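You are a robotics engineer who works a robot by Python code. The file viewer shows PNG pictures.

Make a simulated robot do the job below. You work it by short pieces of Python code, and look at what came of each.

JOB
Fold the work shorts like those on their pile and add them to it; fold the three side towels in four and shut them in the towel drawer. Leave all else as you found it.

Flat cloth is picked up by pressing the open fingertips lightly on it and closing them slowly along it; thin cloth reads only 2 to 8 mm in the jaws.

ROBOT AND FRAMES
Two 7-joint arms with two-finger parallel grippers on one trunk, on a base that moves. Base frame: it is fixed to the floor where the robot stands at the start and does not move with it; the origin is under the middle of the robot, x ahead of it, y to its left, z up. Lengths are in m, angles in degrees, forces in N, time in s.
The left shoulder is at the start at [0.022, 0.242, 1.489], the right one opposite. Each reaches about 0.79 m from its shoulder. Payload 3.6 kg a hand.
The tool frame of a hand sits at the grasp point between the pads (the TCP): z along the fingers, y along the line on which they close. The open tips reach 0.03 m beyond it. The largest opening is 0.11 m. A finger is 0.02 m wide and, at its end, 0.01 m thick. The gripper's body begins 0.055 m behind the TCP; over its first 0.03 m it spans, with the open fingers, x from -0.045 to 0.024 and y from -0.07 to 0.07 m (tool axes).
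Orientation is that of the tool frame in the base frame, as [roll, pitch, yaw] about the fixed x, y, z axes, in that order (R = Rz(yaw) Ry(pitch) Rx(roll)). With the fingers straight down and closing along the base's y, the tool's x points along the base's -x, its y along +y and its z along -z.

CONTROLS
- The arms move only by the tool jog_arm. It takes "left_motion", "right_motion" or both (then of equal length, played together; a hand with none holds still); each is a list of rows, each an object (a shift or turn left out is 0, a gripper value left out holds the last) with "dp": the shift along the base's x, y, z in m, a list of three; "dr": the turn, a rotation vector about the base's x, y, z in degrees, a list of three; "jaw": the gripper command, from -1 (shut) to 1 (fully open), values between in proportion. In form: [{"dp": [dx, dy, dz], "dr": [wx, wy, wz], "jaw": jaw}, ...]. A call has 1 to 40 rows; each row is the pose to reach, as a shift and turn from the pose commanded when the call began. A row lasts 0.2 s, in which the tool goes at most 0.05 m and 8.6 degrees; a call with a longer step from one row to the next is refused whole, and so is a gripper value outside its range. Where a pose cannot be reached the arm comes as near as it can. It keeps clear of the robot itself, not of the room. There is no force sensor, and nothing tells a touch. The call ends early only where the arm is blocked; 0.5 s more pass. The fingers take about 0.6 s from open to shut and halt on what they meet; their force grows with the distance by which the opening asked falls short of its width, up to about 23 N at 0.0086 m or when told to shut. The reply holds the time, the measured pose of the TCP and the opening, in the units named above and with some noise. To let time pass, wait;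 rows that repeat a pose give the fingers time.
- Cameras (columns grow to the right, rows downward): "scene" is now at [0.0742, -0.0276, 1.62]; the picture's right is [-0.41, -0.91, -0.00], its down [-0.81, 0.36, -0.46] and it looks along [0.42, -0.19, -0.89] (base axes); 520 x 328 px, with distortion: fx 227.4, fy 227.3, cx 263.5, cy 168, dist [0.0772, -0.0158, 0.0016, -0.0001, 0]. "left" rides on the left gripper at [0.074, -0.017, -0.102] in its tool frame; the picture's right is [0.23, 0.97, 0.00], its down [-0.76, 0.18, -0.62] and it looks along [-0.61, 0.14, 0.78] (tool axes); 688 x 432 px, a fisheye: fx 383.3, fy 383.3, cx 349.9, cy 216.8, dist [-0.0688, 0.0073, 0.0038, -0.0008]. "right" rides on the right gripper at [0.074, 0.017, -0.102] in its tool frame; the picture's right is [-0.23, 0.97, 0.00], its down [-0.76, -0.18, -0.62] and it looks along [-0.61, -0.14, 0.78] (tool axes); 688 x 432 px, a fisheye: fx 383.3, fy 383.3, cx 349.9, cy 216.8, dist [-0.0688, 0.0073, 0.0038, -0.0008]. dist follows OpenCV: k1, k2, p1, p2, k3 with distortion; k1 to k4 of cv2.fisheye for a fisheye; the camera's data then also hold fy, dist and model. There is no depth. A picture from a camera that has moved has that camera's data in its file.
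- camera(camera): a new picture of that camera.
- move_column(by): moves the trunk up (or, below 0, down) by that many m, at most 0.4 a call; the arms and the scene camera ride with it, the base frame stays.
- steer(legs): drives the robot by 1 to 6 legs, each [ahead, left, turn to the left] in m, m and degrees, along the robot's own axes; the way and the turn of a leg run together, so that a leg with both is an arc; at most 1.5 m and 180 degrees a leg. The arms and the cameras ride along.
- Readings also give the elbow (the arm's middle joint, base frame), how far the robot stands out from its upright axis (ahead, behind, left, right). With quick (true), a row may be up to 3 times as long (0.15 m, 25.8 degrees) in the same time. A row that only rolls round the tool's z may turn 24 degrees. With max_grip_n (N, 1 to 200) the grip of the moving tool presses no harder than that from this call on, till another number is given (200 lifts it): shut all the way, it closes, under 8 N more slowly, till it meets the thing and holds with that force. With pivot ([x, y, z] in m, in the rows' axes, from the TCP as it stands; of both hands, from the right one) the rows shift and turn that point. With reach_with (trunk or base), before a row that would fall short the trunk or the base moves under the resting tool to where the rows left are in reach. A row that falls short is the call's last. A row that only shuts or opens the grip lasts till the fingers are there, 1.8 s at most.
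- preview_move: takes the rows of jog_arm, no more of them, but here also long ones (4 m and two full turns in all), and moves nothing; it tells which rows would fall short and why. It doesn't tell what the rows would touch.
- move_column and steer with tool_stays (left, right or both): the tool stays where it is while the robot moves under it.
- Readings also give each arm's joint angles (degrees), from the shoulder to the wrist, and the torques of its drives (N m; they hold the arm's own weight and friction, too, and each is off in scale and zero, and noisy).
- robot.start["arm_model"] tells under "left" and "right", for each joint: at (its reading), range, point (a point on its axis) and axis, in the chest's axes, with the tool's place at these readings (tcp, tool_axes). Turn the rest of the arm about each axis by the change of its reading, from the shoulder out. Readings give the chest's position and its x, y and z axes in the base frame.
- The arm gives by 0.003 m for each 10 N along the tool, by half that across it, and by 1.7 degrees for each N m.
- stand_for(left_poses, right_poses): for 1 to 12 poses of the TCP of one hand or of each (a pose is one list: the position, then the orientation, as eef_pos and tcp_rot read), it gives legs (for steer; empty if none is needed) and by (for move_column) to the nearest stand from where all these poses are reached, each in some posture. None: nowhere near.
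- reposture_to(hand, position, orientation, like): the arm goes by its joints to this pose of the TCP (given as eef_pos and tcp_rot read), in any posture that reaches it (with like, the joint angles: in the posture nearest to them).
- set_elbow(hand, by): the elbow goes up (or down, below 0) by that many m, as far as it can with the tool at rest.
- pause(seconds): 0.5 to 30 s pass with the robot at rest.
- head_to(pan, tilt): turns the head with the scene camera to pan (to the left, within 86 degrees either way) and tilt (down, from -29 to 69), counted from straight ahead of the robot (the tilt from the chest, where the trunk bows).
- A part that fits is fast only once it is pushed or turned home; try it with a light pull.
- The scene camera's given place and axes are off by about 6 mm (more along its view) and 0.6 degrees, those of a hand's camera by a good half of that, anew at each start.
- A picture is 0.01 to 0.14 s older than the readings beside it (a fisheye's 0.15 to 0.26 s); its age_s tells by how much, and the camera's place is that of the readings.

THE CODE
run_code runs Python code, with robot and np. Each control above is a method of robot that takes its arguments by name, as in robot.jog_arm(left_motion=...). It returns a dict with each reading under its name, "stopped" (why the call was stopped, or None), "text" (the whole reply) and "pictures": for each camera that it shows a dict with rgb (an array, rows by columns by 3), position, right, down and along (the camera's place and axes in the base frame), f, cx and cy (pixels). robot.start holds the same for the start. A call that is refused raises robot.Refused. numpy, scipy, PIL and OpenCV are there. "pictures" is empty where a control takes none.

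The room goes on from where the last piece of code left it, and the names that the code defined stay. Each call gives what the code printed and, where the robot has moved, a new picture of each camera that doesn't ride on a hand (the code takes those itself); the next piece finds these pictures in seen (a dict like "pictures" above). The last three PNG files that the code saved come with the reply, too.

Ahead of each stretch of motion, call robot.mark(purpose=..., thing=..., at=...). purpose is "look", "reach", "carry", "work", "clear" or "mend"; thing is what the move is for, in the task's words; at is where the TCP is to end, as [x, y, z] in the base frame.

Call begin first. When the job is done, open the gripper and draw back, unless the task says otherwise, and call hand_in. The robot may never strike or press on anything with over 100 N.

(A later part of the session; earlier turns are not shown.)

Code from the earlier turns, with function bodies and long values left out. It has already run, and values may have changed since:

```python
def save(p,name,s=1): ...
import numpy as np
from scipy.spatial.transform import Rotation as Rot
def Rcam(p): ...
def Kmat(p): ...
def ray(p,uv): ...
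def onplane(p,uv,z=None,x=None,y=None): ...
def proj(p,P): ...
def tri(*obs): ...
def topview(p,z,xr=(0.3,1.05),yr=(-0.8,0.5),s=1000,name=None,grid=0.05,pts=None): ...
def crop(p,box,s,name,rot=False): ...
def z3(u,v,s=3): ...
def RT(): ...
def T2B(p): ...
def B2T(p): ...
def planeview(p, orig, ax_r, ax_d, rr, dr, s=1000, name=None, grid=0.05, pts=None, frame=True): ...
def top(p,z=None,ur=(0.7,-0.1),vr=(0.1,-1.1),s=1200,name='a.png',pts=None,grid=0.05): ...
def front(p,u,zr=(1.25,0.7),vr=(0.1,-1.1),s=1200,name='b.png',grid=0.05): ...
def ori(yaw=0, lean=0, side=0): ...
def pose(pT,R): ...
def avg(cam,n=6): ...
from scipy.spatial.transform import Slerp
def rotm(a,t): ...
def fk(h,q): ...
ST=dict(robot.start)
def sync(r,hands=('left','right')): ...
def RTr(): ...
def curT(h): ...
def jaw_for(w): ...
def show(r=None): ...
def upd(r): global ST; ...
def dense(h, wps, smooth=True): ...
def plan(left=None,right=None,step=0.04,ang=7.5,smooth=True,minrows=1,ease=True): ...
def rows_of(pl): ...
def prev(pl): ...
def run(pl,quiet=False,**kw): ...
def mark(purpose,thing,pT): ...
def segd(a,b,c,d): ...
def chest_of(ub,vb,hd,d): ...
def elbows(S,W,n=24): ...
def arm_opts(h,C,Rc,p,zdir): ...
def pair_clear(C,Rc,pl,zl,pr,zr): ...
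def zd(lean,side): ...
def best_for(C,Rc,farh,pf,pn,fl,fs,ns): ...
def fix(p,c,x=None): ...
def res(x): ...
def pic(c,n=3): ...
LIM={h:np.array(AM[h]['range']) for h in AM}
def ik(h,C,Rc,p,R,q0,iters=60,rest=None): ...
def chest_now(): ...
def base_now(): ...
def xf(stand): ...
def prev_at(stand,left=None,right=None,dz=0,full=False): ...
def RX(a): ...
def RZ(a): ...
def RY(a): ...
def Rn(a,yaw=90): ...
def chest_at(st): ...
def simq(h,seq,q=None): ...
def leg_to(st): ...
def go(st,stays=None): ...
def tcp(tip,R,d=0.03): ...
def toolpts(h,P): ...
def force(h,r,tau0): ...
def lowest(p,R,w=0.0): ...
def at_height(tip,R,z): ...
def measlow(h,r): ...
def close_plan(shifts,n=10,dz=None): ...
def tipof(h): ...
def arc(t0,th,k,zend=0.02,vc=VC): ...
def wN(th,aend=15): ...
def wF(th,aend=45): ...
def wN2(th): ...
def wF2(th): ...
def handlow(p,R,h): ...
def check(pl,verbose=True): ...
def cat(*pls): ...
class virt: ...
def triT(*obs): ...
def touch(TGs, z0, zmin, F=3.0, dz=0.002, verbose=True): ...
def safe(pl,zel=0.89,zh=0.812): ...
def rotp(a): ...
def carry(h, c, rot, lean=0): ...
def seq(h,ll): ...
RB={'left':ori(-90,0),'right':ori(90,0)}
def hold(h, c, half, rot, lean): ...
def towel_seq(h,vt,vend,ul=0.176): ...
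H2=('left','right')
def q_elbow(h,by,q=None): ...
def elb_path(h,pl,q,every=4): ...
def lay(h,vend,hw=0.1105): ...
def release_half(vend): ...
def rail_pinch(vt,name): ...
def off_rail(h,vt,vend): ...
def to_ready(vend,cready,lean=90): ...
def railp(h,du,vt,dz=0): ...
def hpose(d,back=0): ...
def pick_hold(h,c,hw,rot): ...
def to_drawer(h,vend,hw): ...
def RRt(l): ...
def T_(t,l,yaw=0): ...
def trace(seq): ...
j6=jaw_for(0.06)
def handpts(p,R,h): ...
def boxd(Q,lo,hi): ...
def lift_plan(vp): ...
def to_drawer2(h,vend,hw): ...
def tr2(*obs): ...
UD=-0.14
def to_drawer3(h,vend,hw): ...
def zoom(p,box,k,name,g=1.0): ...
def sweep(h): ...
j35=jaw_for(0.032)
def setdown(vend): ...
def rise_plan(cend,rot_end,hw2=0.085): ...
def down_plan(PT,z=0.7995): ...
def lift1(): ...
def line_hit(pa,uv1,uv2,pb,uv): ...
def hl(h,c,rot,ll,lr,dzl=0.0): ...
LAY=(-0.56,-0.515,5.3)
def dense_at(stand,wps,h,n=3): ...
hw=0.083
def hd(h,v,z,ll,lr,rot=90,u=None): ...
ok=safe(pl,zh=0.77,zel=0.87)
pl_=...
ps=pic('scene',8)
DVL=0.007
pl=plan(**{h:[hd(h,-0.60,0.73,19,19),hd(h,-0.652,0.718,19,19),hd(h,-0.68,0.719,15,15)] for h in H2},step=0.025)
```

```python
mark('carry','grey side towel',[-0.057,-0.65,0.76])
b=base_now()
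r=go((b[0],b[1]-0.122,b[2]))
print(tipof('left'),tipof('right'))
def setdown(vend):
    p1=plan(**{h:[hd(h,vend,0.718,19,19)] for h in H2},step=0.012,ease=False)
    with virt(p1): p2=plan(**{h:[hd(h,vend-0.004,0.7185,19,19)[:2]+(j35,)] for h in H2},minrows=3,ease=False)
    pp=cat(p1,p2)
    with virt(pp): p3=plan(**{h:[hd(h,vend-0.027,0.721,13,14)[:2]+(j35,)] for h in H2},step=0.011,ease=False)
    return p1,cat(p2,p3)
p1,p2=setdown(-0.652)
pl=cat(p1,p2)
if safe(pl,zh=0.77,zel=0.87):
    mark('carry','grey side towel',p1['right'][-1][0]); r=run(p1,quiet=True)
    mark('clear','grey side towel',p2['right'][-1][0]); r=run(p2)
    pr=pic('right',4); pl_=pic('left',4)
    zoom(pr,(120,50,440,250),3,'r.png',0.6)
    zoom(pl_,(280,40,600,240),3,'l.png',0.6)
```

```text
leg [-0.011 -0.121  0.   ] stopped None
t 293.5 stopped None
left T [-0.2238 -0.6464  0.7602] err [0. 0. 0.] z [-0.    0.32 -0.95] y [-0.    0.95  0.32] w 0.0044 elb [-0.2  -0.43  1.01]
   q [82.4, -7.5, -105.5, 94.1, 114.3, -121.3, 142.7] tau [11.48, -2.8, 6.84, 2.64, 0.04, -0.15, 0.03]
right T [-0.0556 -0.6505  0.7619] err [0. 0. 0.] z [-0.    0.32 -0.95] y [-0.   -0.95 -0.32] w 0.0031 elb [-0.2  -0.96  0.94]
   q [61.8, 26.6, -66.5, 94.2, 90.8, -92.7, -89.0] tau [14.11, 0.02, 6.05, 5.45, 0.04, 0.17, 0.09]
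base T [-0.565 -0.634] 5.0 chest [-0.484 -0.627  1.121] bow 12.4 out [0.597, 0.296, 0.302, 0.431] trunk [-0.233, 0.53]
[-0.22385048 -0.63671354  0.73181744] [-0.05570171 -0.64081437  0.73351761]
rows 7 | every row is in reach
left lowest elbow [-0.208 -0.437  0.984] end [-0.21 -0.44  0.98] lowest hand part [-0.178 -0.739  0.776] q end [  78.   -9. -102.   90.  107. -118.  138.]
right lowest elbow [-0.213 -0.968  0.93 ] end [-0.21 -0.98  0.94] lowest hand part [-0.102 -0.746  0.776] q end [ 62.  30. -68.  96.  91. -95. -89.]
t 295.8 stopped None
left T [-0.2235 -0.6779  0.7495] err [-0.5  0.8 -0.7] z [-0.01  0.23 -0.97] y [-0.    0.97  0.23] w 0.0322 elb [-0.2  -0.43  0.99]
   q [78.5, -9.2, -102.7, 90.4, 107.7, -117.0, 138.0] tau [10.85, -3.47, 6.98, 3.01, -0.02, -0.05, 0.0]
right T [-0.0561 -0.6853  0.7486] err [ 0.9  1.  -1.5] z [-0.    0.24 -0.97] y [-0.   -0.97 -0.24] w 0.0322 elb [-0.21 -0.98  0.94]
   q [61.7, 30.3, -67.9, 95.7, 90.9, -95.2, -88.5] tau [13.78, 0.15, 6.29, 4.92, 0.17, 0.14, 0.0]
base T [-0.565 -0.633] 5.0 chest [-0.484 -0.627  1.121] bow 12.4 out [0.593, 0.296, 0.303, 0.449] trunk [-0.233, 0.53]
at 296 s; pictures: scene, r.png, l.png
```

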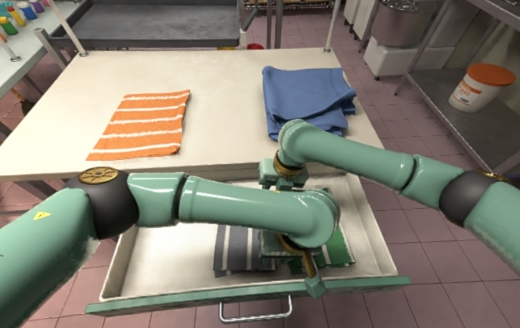

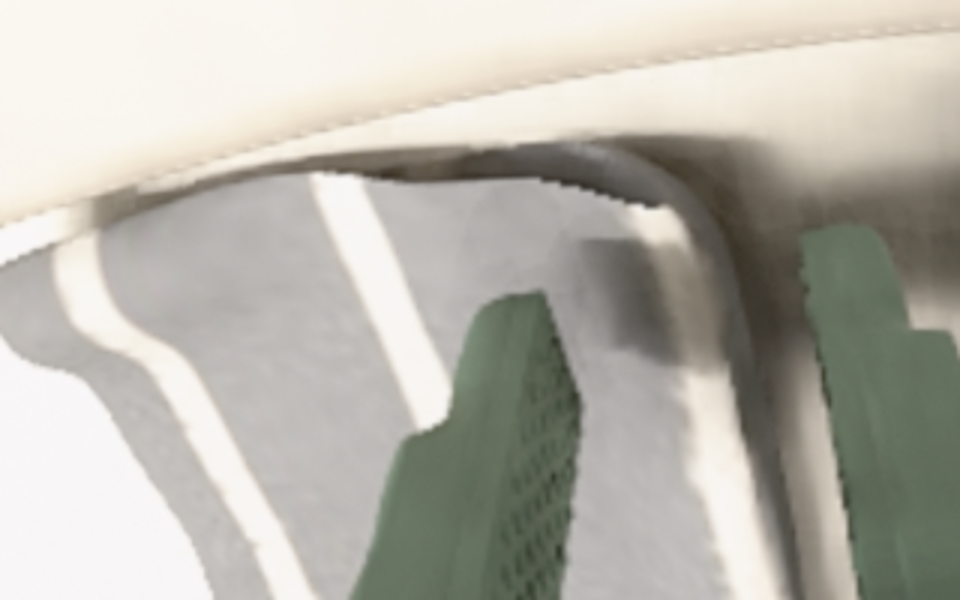

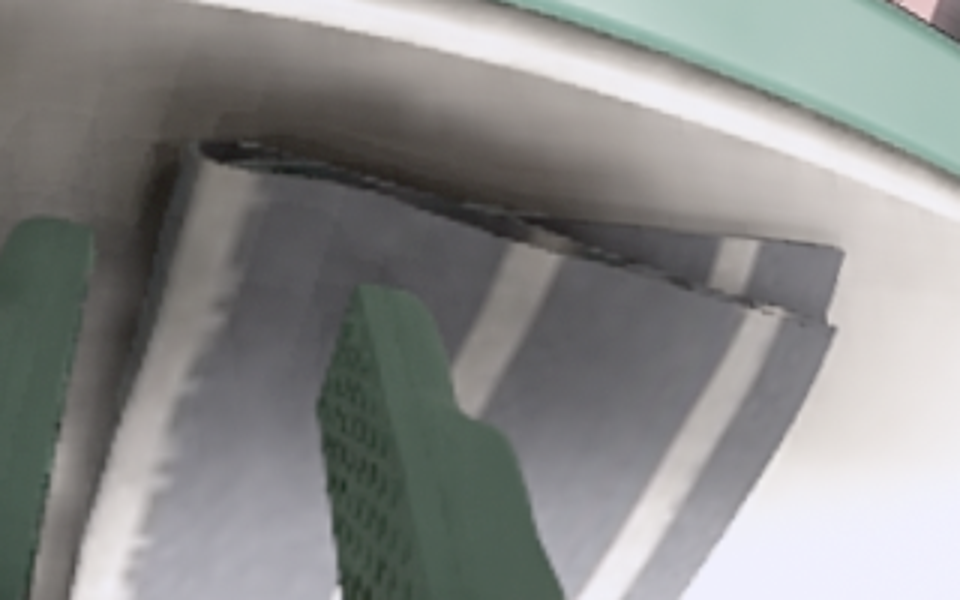

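```python
hw=0.083
stO=(-0.48,-0.335,0)
f=xf(stO); c,_=f([0.095,-0.37,0.91],RB['left']); print(c)
pl=rise_plan(c,base_now()[2])
ok=safe(pl,zh=0.77,zel=0.87)
print('pile',min(boxd(handpts(p,R,h),[0.07,-0.97,0.8],[0.36,-0.68,0.89]) for h in H2 for p,R,j in pl[h]))
def simseq(h,q,seq):
    prevp=None
    for st,(p,R) in seq:
        C,Rc=chest_at(st); t,Rt,_,_=fk(h,q); p0=Rc@t+C; sl=Slerp([0,1],Rot.concatenate([Rot.from_matrix(Rc@Rt),R]))
        for s in np.linspace(0.1,1,10): q,e,pts=ik(h,C,Rc,p0+(np.array(p)-p0)*s,sl(s).as_matrix(),q)
        print('  ',np.round(p,2),q.round(0),'e%.3f'%e,'elb',pts[3].round(2))
    return q
b=tuple(base_now()); h='left'
seq=[(b,w[:2]) for w in pl[h][3::4]+[pl[h][-1]]]+[(stO,hold(h,[0.08,-0.39,0.802],hw,0,0)),(stO,hold(h,[0.172,-0.337,0.8],hw,0,0)),(stO,hl(h,[0.10,-0.31,0.958],22,0,6)[:2]),(stO,hl(h,[-0.01,-0.225,0.96],65,0,19)[:2]),(LAY,hd(h,-0.305,0.915,0,25,87,-0.135)[:2])]+[(LAY,w[:2]) for w in sweep(h)]
q=simseq(h,np.array(ST['left_joint angles']),seq)
```

```text
[ 0.01108458 -0.61804712  0.91      ]
rows 16 | every row is in reach
left lowest elbow [-0.201 -0.433  0.997] end [-0.19 -0.35  1.02] lowest hand part [-0.178 -0.759  0.806] q end [  80.    5.  -50.   75.  124. -159.   32.]
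right lowest elbow [-0.207 -0.982  0.947] end [-0.14 -0.94  1.11] lowest hand part [-0.033 -0.767  0.802] q end [ 101.   25.  -85.   83.  126. -115.    6.]
pile 0.032
   [-0.22 -0.68  0.86] [  92.   -5.  -94.  104.  121. -120.  141.] e0.000 elb [-0.18 -0.41  1.06]
   [-0.16 -0.6   0.94] [  94.   11.  -79.  110.  132. -130.  107.] e0.000 elb [-0.18 -0.33  1.08]
   [-0.09 -0.57  0.94] [  87.   13.  -68.   98.  132. -143.   70.] e0.000 elb [-0.19 -0.31  1.04]
   [ 0.   -0.53  0.94] [  81.    5.  -51.   75.  124. -157.   31.] e0.000 elb [-0.19 -0.35  1.02]
   [ 0.   -0.53  0.94] [  81.    5.  -51.   75.  124. -157.   31.] e0.000 elb [-0.19 -0.35  1.02]
   [ 0.08 -0.31  0.83] [  62.   -3.  -40.   73.   91. -149.   15.] e0.000 elb [-0.13 -0.13  0.93]
   [ 0.17 -0.25  0.83] [  76.   -5.  -37.   40.   73. -122.  -21.] e0.000 elb [-0.09 -0.14  1.  ]
   [ 0.07 -0.23  0.99] [  89.   19.  -59.   87.  140. -154.   58.] e0.000 elb [-0.08 -0.01  1.06]
   [-0.09 -0.19  0.99] [  99.   40.  -73.  128.  144. -130.  110.] e0.000 elb [-0.13  0.09  1.11]
   [-0.22 -0.29  0.94] [  92.   52.  -74.  139.  135. -124.  121.] e0.000 elb [-0.29 -0.02  1.08]
   [-0.22 -0.28  0.86] [  75.   55.  -75.  139.  115. -119.  116.] e0.000 elb [-0.32 -0.01  1.03]
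   [-0.22 -0.34  0.83] [  74.   40.  -83.  134.  109. -123.  128.] e0.000 elb [-0.27 -0.07  1.  ]
   [-0.22 -0.4   0.79] [  75.   23.  -92.  123.  108. -128.  140.] e0.000 elb [-0.23 -0.14  0.98]
   [-0.22 -0.46  0.77] [  75.    8.  -98.  110.  110. -130.  145.] e0.000 elb [-0.21 -0.22  0.97]
   [-0.22 -0.52  0.76] [  76.   -6. -100.   95.  114. -132.  147.] e0.000 elb [-0.21 -0.3   0.98]
at 296 s; pictures: scene
```

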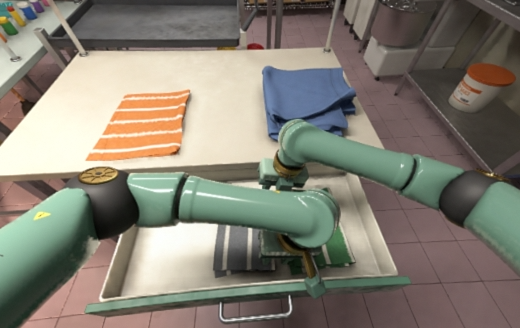

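```python
mark('clear','grey side towel',pl['right'][-1][0]); r=run(pl,quiet=True)
ps=pic('scene',6); pr=pic('right',4); pl_=pic('left',4)
top(ps,z=0.71,ur=(0.03,-0.32),vr=(-0.48,-0.95),s=2000,name='t.png')
save(pl_,'l.png',1.3); save(pr,'r.png',1.3)
mark('reach','orange side towel',[0.095,-0.285,0.94])
r=upd(robot.set_elbow(hand='left',by=0.10)); show(r)
```

```text
t 300.8 stopped None
left T [ 0.0031 -0.532   0.9412] err [-0.6  1.3  1.2] z [ 0.  0. -1.] y [1.   0.09 0.  ] w 0.0603 elb [-0.18 -0.31  1.14]
   q [108.9, 13.5, -97.6, 75.0, 130.1, -103.7, 3.1] tau [16.67, 0.76, 7.32, -0.27, 0.01, -0.15, 0.1]
right T [ 0.019  -0.7018  0.9391] err [ 0.5  0.9 -0.9] z [-0. -0. -1.] y [-1.   -0.08  0.  ] w 0.0598 elb [-0.14 -0.94  1.11]
   q [101.2, 25.0, -85.9, 82.5, 126.5, -114.6, 5.8] tau [17.03, -0.24, 7.2, 0.29, -0.02, 0.02, 0.08]
base T [-0.565 -0.633] 5.0 chest [-0.483 -0.627  1.119] bow 12.3 out [0.627, 0.296, 0.355, 0.415] trunk [-0.233, 0.53]
at 301 s; pictures: scene, t.png, l.png, r.png
```

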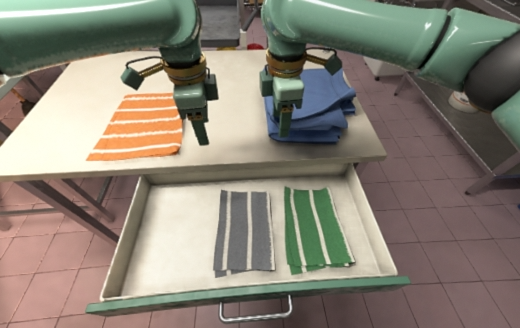

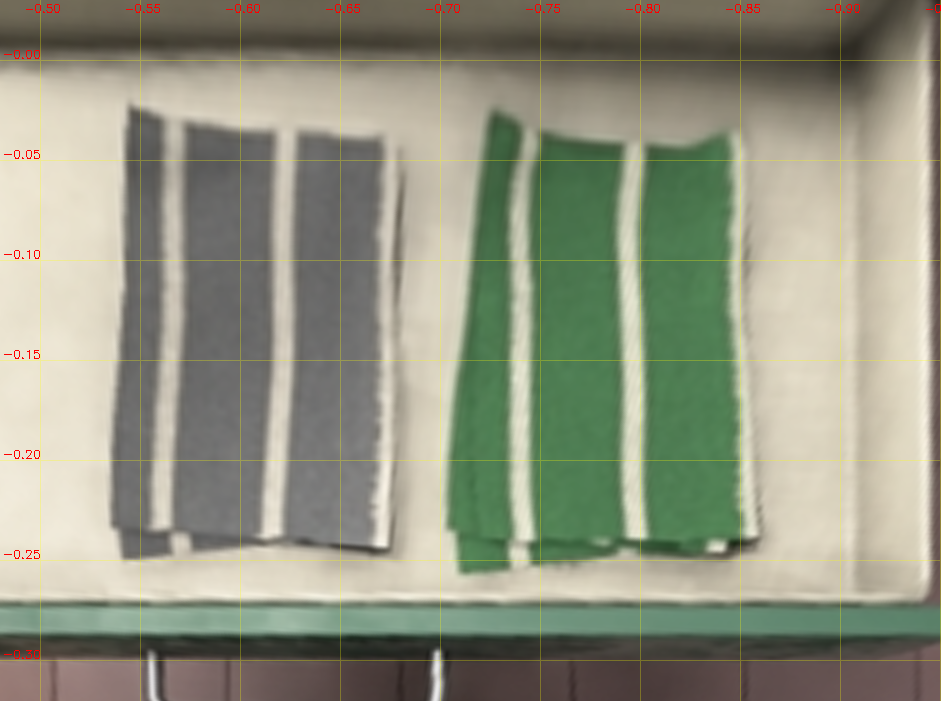

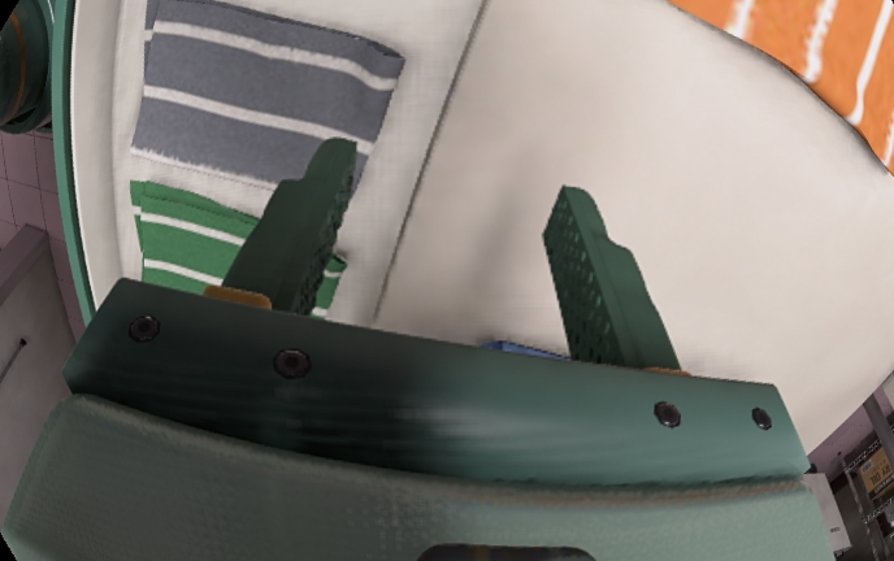

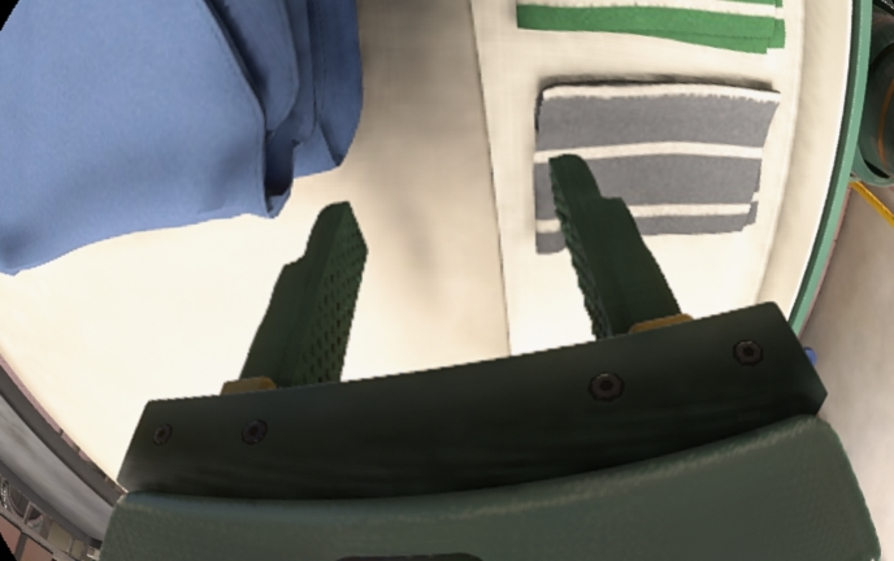

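```python
mark('reach','orange side towel',[0.095,-0.285,0.94])
r=go(stO)
pr=pic('right',4); pl_=pic('left',4); ps=pic('scene')
top(pl_,z=0.803,ur=(0.36,-0.03),vr=(-0.17,-0.52),s=1800,name='l.png')
top(pr,z=0.805,ur=(0.36,-0.03),vr=(-0.17,-0.52),s=1800,name='r.png')
```

```text
leg [ 0.098  0.294 -5.   ] stopped None
t 303.6 stopped None
left T [ 0.0941 -0.2851  0.9412] err [0. 0. 0.] z [ 0. -0. -1.] y [1. 0. 0.] w 0.0603 elb [-0.07 -0.05  1.15]
   q [108.8, 13.5, -97.4, 74.9, 130.0, -103.8, 3.1] tau [17.35, 0.26, 6.96, -0.32, -0.02, -0.06, 0.06]
right T [ 0.0942 -0.4555  0.9392] err [0. 0. 0.] z [-0. -0. -1.] y [-1.    0.01  0.  ] w 0.0598 elb [-0.08 -0.68  1.11]
   q [101.2, 25.0, -85.9, 82.5, 126.5, -114.6, 5.8] tau [17.21, -0.09, 7.24, 0.15, -0.03, 0.02, 0.01]
base T [-0.481 -0.338] 0.2 chest [-0.399 -0.335  1.12 ] bow 12.4 out [0.628, 0.315, 0.354, 0.415] trunk [-0.234, 0.529]
at 304 s; pictures: scene, l.png, r.png
```

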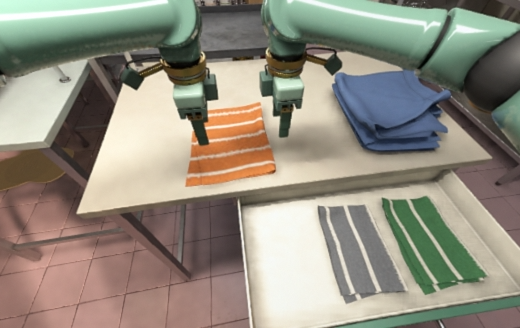

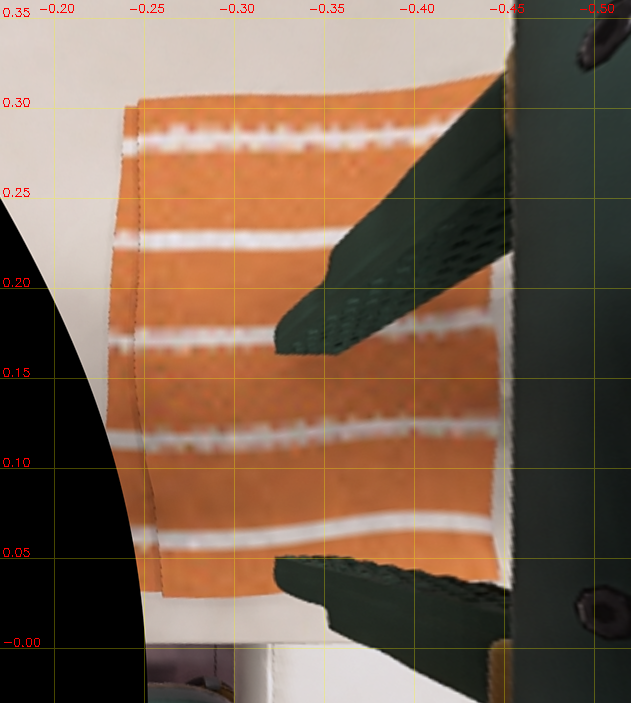

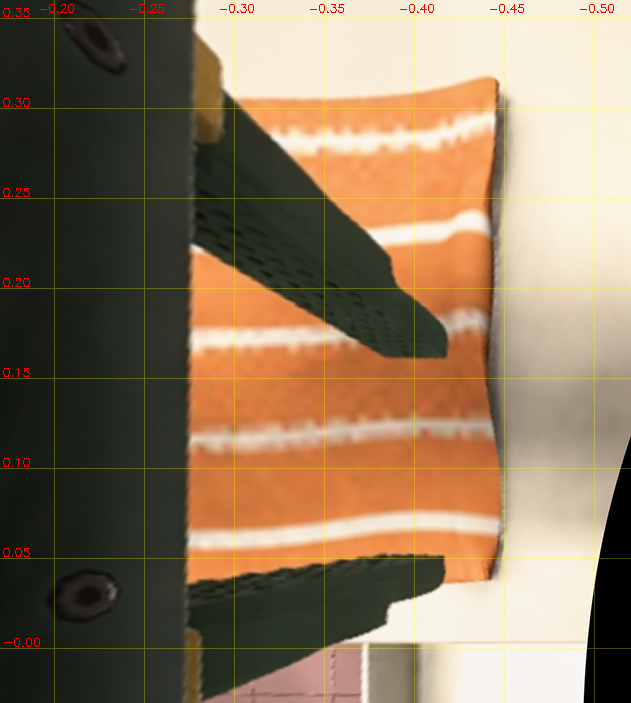

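```python
RL=RB['left']; P0=np.array([0.078,-0.30,0.8])
p1=plan(left=[(at_height(P0,RL,0.835),RL,j6),(at_height(P0,RL,0.809),RL,j6)],step=[0.035,0.02])
mark('work','orange side towel',at_height(P0+[0,0.04,0],RL,0.8025))
with virt(p1): p2=plan(left=[(at_height(P0,RL,0.8025),RL,j6)],minrows=2,ease=False)
pl=cat(p1,p2)
if safe(pl):
    t0=np.array(ST['left_joint torques'])
    r=run(pl)
    print(measlow('left',r),force('left',r,t0).round(1))
    pl_=pic('left',4); top(pl_,z=0.803,ur=(0.33,0.0),vr=(-0.17,-0.40),s=2400,name='l.png')
```

```text
rows 7 | every row is in reach
left lowest elbow [-0.071 -0.06   1.084] end [-0.07 -0.06  1.08] lowest hand part [ 0.008 -0.345  0.888] q end [  97.   11. -100.   75.  116.  -93.    2.]
t 305.2 stopped None
left T [ 0.0781 -0.2993  0.8328] err [0.1 0.7 0.3] z [ 0. -0. -1.] y [1. 0. 0.] w 0.0602 elb [-0.07 -0.06  1.08]
   q [97.1, 11.6, -99.7, 75.2, 115.6, -93.6, 2.1] tau [15.9, -0.13, 6.56, 0.98, 0.02, -0.07, 0.08]
right T [ 0.0941 -0.4554  0.9393] err [-0.1  0.1  0.1] z [-0. -0. -1.] y [-1.    0.01  0.  ] w 0.0598 elb [-0.08 -0.68  1.11]
   q [101.2, 25.0, -85.9, 82.5, 126.5, -114.6, 5.8] tau [17.05, -0.25, 7.16, 0.18, -0.01, -0.02, 0.02]
base T [-0.481 -0.338] 0.2 chest [-0.399 -0.335  1.12 ] bow 12.3 out [0.627, 0.315, 0.345, 0.415] trunk [-0.234, 0.529]
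0.8027686754958132 [ 3.3 -0.3  0.7]
at 305 s; pictures: scene, l.png
```

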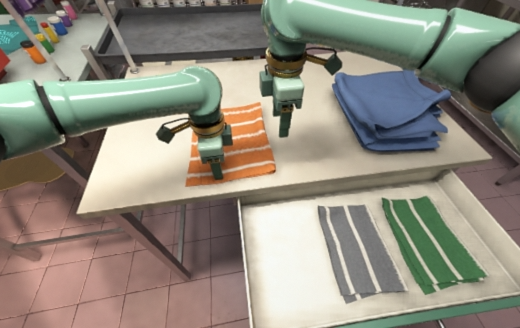

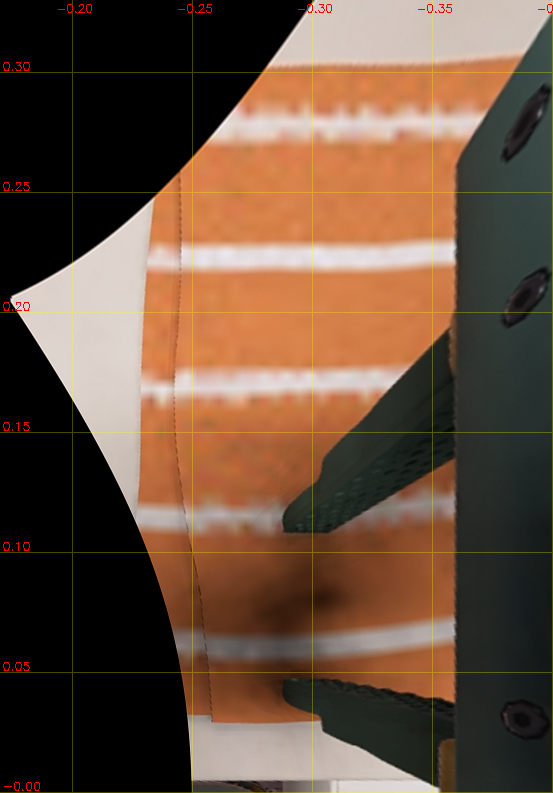

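```python
pl={'left':[(at_height(P0+[0,dv,0],RL,0.802),RL,j6) for dv in (0.003,0.012,0.021,0.03)]}
r=run(pl)
print(measlow('left',r),force('left',r,t0).round(1))
pl_=pic('left',4); top(pl_,z=0.803,ur=(0.33,0.0),vr=(-0.17,-0.40),s=2400,name='l.png')
ps=pic('scene',6); top(ps,z=0.803,ur=(0.36,-0.03),vr=(-0.17,-0.52),s=1800,name='s.png')
```

```text
t 306.4 stopped None
left T [ 0.078  -0.2689  0.8341] err [0.  1.1 2.1] z [ 0. -0. -1.] y [ 1.  0. -0.] w 0.0603 elb [-0.08 -0.03  1.08]
   q [97.1, 16.7, -99.5, 79.1, 115.0, -93.4, 1.0] tau [15.8, -0.38, 6.33, 0.34, -0.07, -0.27, 0.02]
right T [ 0.0941 -0.4553  0.9392] err [-0.1  0.2  0. ] z [-0. -0. -1.] y [-1.    0.01  0.  ] w 0.0598 elb [-0.08 -0.68  1.11]
   q [101.2, 25.0, -85.9, 82.5, 126.5, -114.6, 5.8] tau [17.52, -0.12, 7.23, 0.14, 0.02, -0.04, 0.06]
base T [-0.481 -0.338] 0.2 chest [-0.4   -0.335  1.12 ] bow 12.3 out [0.627, 0.315, 0.373, 0.415] trunk [-0.234, 0.529]
0.8040652762561139 [1.4 0.7 2.3]
at 306 s; pictures: scene, l.png, s.png
```

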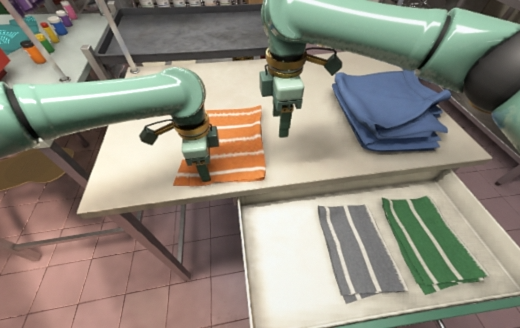

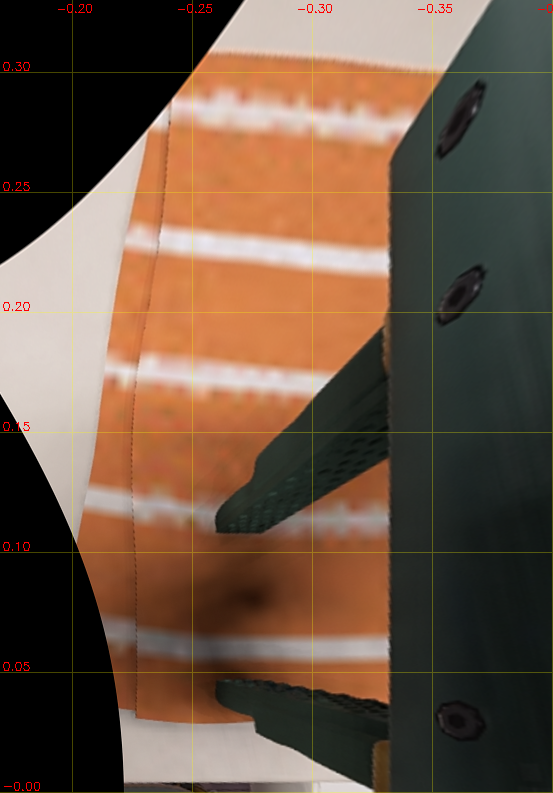

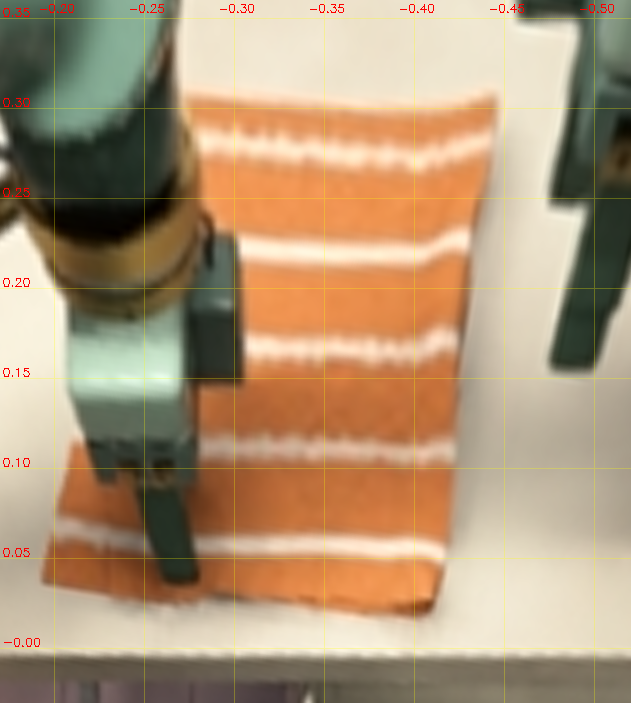

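```python
pr=pic('right',4)
top(pr,z=0.806,ur=(0.33,0.0),vr=(-0.27,-0.50),s=2400,name='r.png',pts=[(0.166,-0.407)])
top(pl_,z=0.803,ur=(0.25,0.1),vr=(-0.19,-0.34),s=4000,name='l.png',grid=0.01,pts=[(0.174,-0.247)])
```

```text
at 306 s; pictures: r.png, l.png
```

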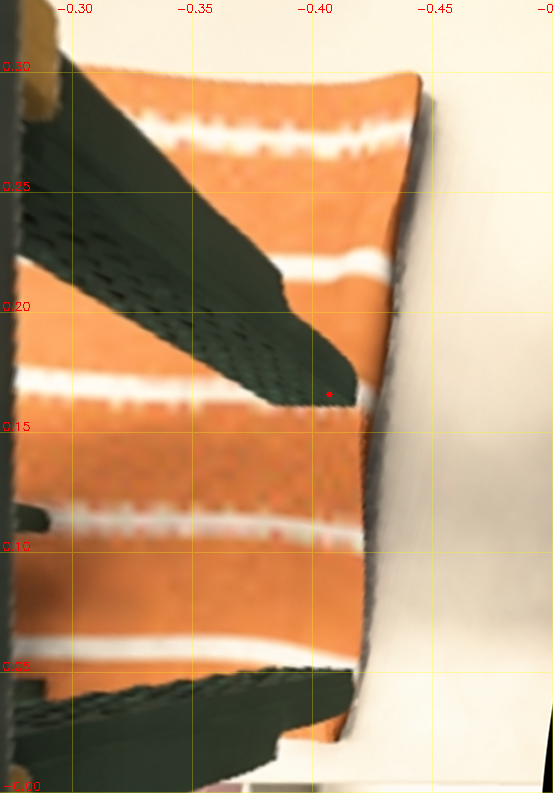

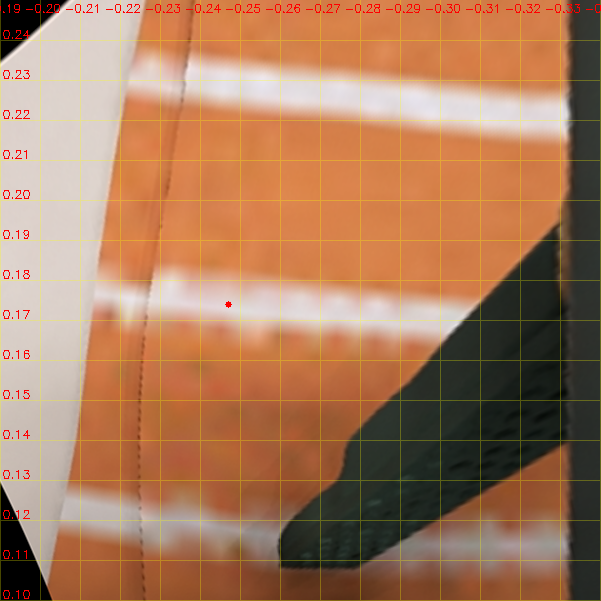

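```python
PT={'left':np.array([0.175,-0.2455,0.8]),'right':np.array([0.162,-0.405,0.8])}
Rr={h:RZ(-4.5)*RB[h] for h in H2}
pL=curT('left')[0]; pR=curT('right')[0]
p1=plan(left=[(pL+[0.006,0.002,0.02],RB['left'],j6),(at_height(PT['left']+[-0.02,-0.004,0],Rr['left'],0.828),Rr['left'],j6),(at_height(PT['left'],Rr['left'],0.808),Rr['left'],j6)],
        right=[(pR+[0.012,0.008,-0.015],RB['right'],j6),(at_height(PT['right']+[-0.012,-0.008,0],Rr['right'],0.845),Rr['right'],j6),(at_height(PT['right'],Rr['right'],0.808),Rr['right'],j6)],step=[0.02,0.035,0.02])
with virt(p1): p2=plan(**{h:[(at_height(PT[h],Rr[h],0.7995),Rr[h],j6)] for h in H2},minrows=2,ease=False)
pl=cat(p1,p2)
if safe(pl):
    mark('reach','orange side towel',pl['right'][-1][0])
    TAU={h:np.array(ST[h+'_joint torques']) for h in H2}
    r=run(pl)
    for h in H2: print(h,measlow(h,r),force(h,r,TAU[h]).round(1))
    save(pic('left'),'l.png',1.3); save(pic('right'),'r.png',1.3)
```

```text
rows 9 | every row is in reach
left lowest elbow [-0.072 -0.102  1.068] end [-0.07 -0.1   1.07] lowest hand part [ 0.102 -0.285  0.885] q end [ 94.   3. -94.  39. 117. -97. -29.]
right lowest elbow [-0.073 -0.572  1.052] end [-0.07 -0.57  1.05] lowest hand part [ 0.235 -0.366  0.885] q end [  90.    5.  -84.   46.  110. -102.  -13.]
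t 308.7 stopped None
left T [ 0.1746 -0.2445  0.8322] err [-0.4  1.   2.7] z [ 0.  0. -1.] y [ 1.   -0.08  0.  ] w 0.0603 elb [-0.07 -0.1   1.07]
   q [93.5, 3.6, -92.7, 39.2, 116.4, -97.6, -28.8] tau [14.7, -0.4, 3.54, 1.07, 0.0, 0.06, 0.09]
right T [ 0.1619 -0.4052  0.8314] err [-0.1 -0.2  1.9] z [-0.  0. -1.] y [-1.    0.07  0.  ] w 0.0601 elb [-0.07 -0.57  1.05]
   q [90.0, 4.0, -83.7, 44.4, 109.7, -102.6, -13.3] tau [14.78, -0.95, 3.4, 0.83, 0.11, 0.04, 0.02]
base T [-0.481 -0.338] 0.2 chest [-0.4   -0.336  1.122] bow 12.3 out [0.71, 0.315, 0.303, 0.305] trunk [-0.234, 0.529]
left 0.8021203095334941 [ 1.1 -0.6  2.6]
right 0.8013686754958133 [ 2.6 -0.1  5.2]
at 309 s; pictures: scene, l.png, r.png
```

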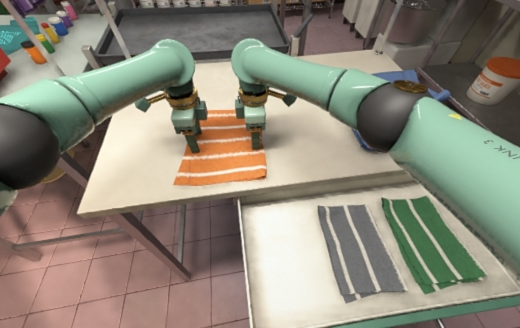

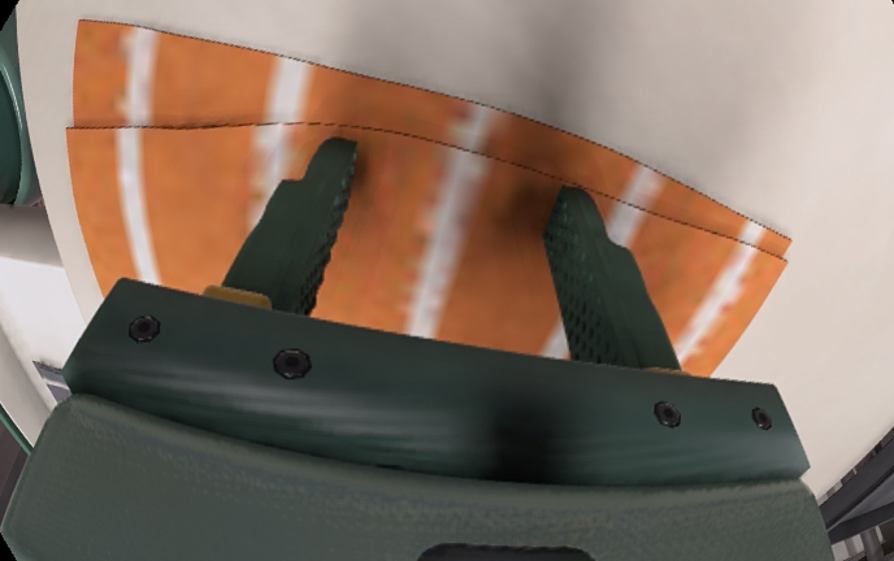

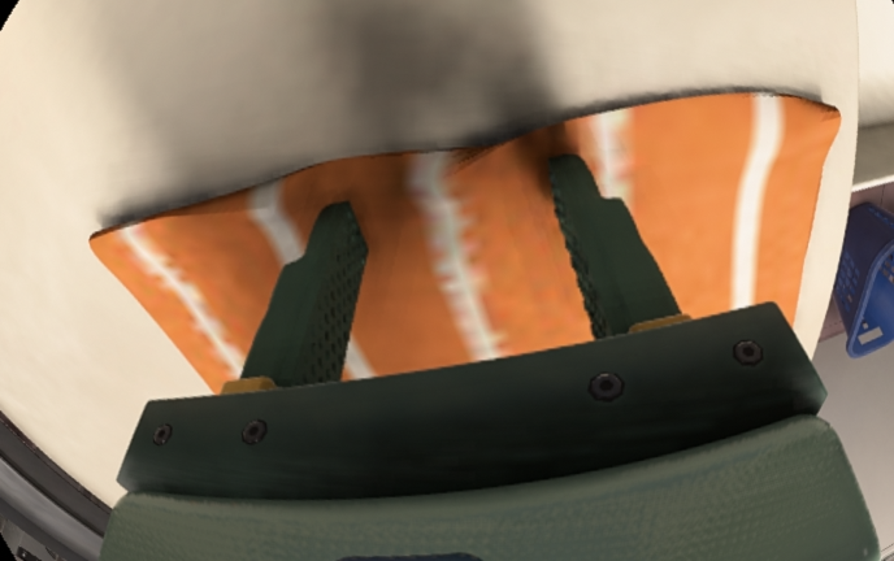

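```python
mark('work','orange side towel',curT('right')[0])
r=run(close_plan({'left':[0,0,0],'right':[0,0,0]},n=10))
pl_=pic('left',6); save(pl_,'l.png',1.3); save(pic('right'),'r.png',1.3); zoom(pl_,(250,40,470,200),5,'z.png',0.7)
```

```text
t 311.7 stopped None
left T [ 0.1743 -0.245   0.8323] err [-0.7  0.5  2.8] z [ 0. -0. -1.] y [ 1.   -0.07  0.  ] w 0.0113 elb [-0.07 -0.1   1.07]
   q [93.5, 4.0, -92.5, 39.9, 116.3, -97.4, -28.4] tau [14.97, 0.9, 3.49, 0.25, -0.42, 0.02, 0.0]
right T [ 0.1621 -0.404   0.8324] err [0.1 1.  2.9] z [ 0. -0. -1.] y [-1.    0.08 -0.  ] w 0.0078 elb [-0.07 -0.57  1.05]
   q [90.1, 4.0, -83.7, 44.7, 109.5, -102.6, -12.8] tau [15.6, -0.18, 3.06, 1.33, -0.13, -0.26, 0.1]
base T [-0.481 -0.338] 0.2 chest [-0.4   -0.336  1.122] bow 12.3 out [0.71, 0.315, 0.304, 0.305] trunk [-0.234, 0.529]
at 312 s; pictures: scene, l.png, r.png, z.png
```

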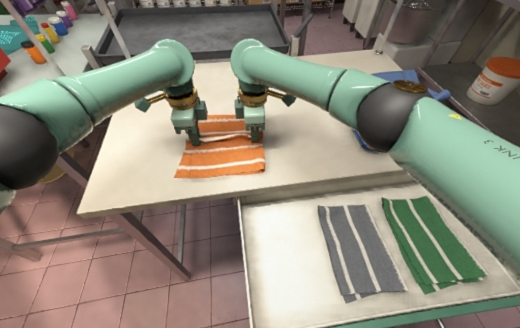

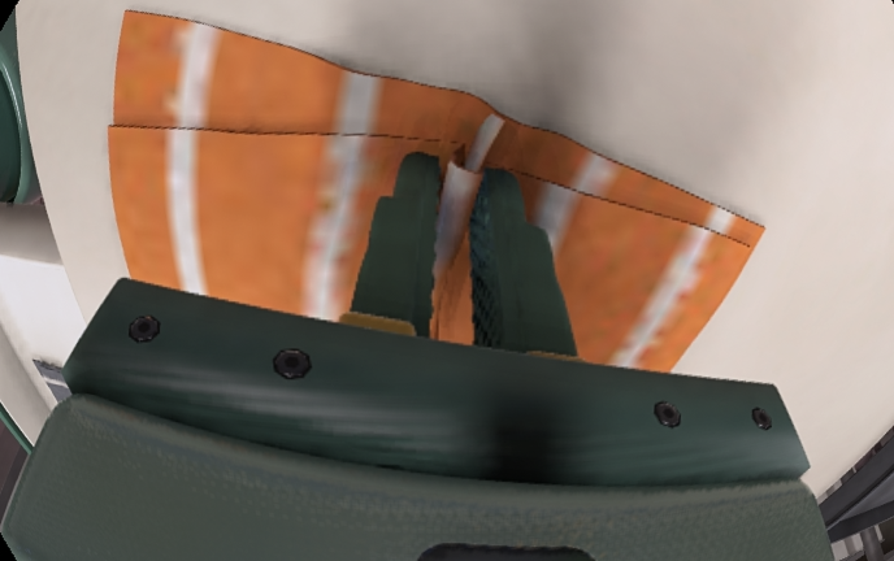

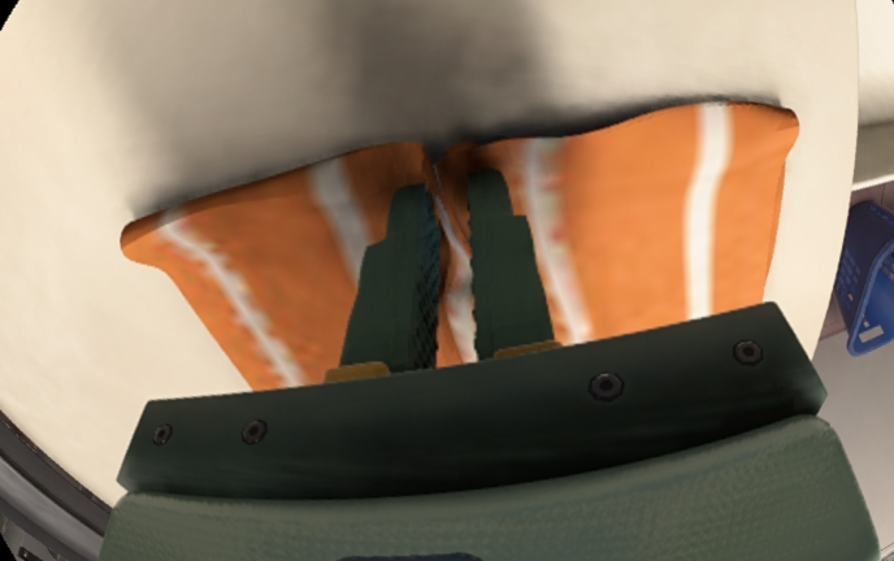

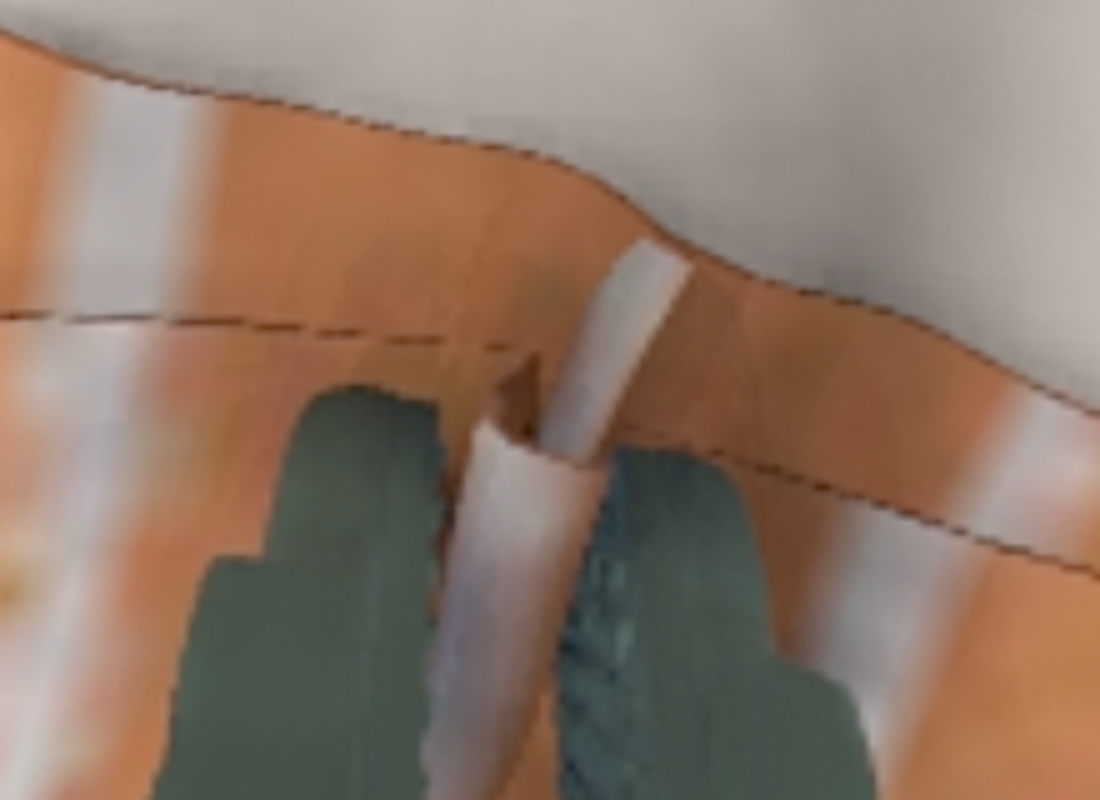

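```python
pL,RL=curT('left'); e=RZ(-4.5).apply([1.0,0,0]); j23=jaw_for(0.024)
mark('mend','orange side towel',pL-e*0.006)
rows=[(pL+[0,0,0.007],RL,-1.0),(pL-e*0.003+[0,0,0.008],RL,j23),(pL-e*0.006+[0,0,0.008],RL,j23),(pL-e*0.006+[0,0,0.003],RL,j23),(pL-e*0.006,RL,j23)]
r=run({'left':rows},quiet=True); print(r['left_grip_width'])
pl_=pic('left',4); zoom(pl_,(250,40,470,200),5,'y.png',0.7)
r=run(close_plan({'left':[0,0,0.0005]},n=5))
pl_=pic('left',6); save(pl_,'l.png',1.3); zoom(pl_,(250,40,470,200),5,'z.png',0.7)
```

```text
0.024
t 314.8 stopped None
left T [ 0.1698 -0.2447  0.8316] err [0.8 0.3 1.6] z [ 0.    0.01 -1.  ] y [ 1.   -0.08  0.  ] w 0.0115 elb [-0.07 -0.09  1.07]
   q [94.4, 5.6, -95.1, 43.7, 117.6, -96.3, -26.8] tau [15.78, -0.37, 4.23, 0.18, -0.11, -0.12, 0.02]
right T [ 0.1621 -0.4041  0.8323] err [0.1 0.9 2.8] z [ 0. -0. -1.] y [-1.    0.08 -0.  ] w 0.0077 elb [-0.07 -0.57  1.05]
   q [90.0, 3.9, -83.8, 44.6, 109.4, -102.6, -12.9] tau [15.61, -0.1, 3.29, 1.21, -0.05, -0.18, 0.11]
base T [-0.481 -0.338] 0.2 chest [-0.4   -0.336  1.122] bow 12.3 out [0.704, 0.315, 0.312, 0.304] trunk [-0.234, 0.529]
at 315 s; pictures: scene, y.png, l.png, z.png
```

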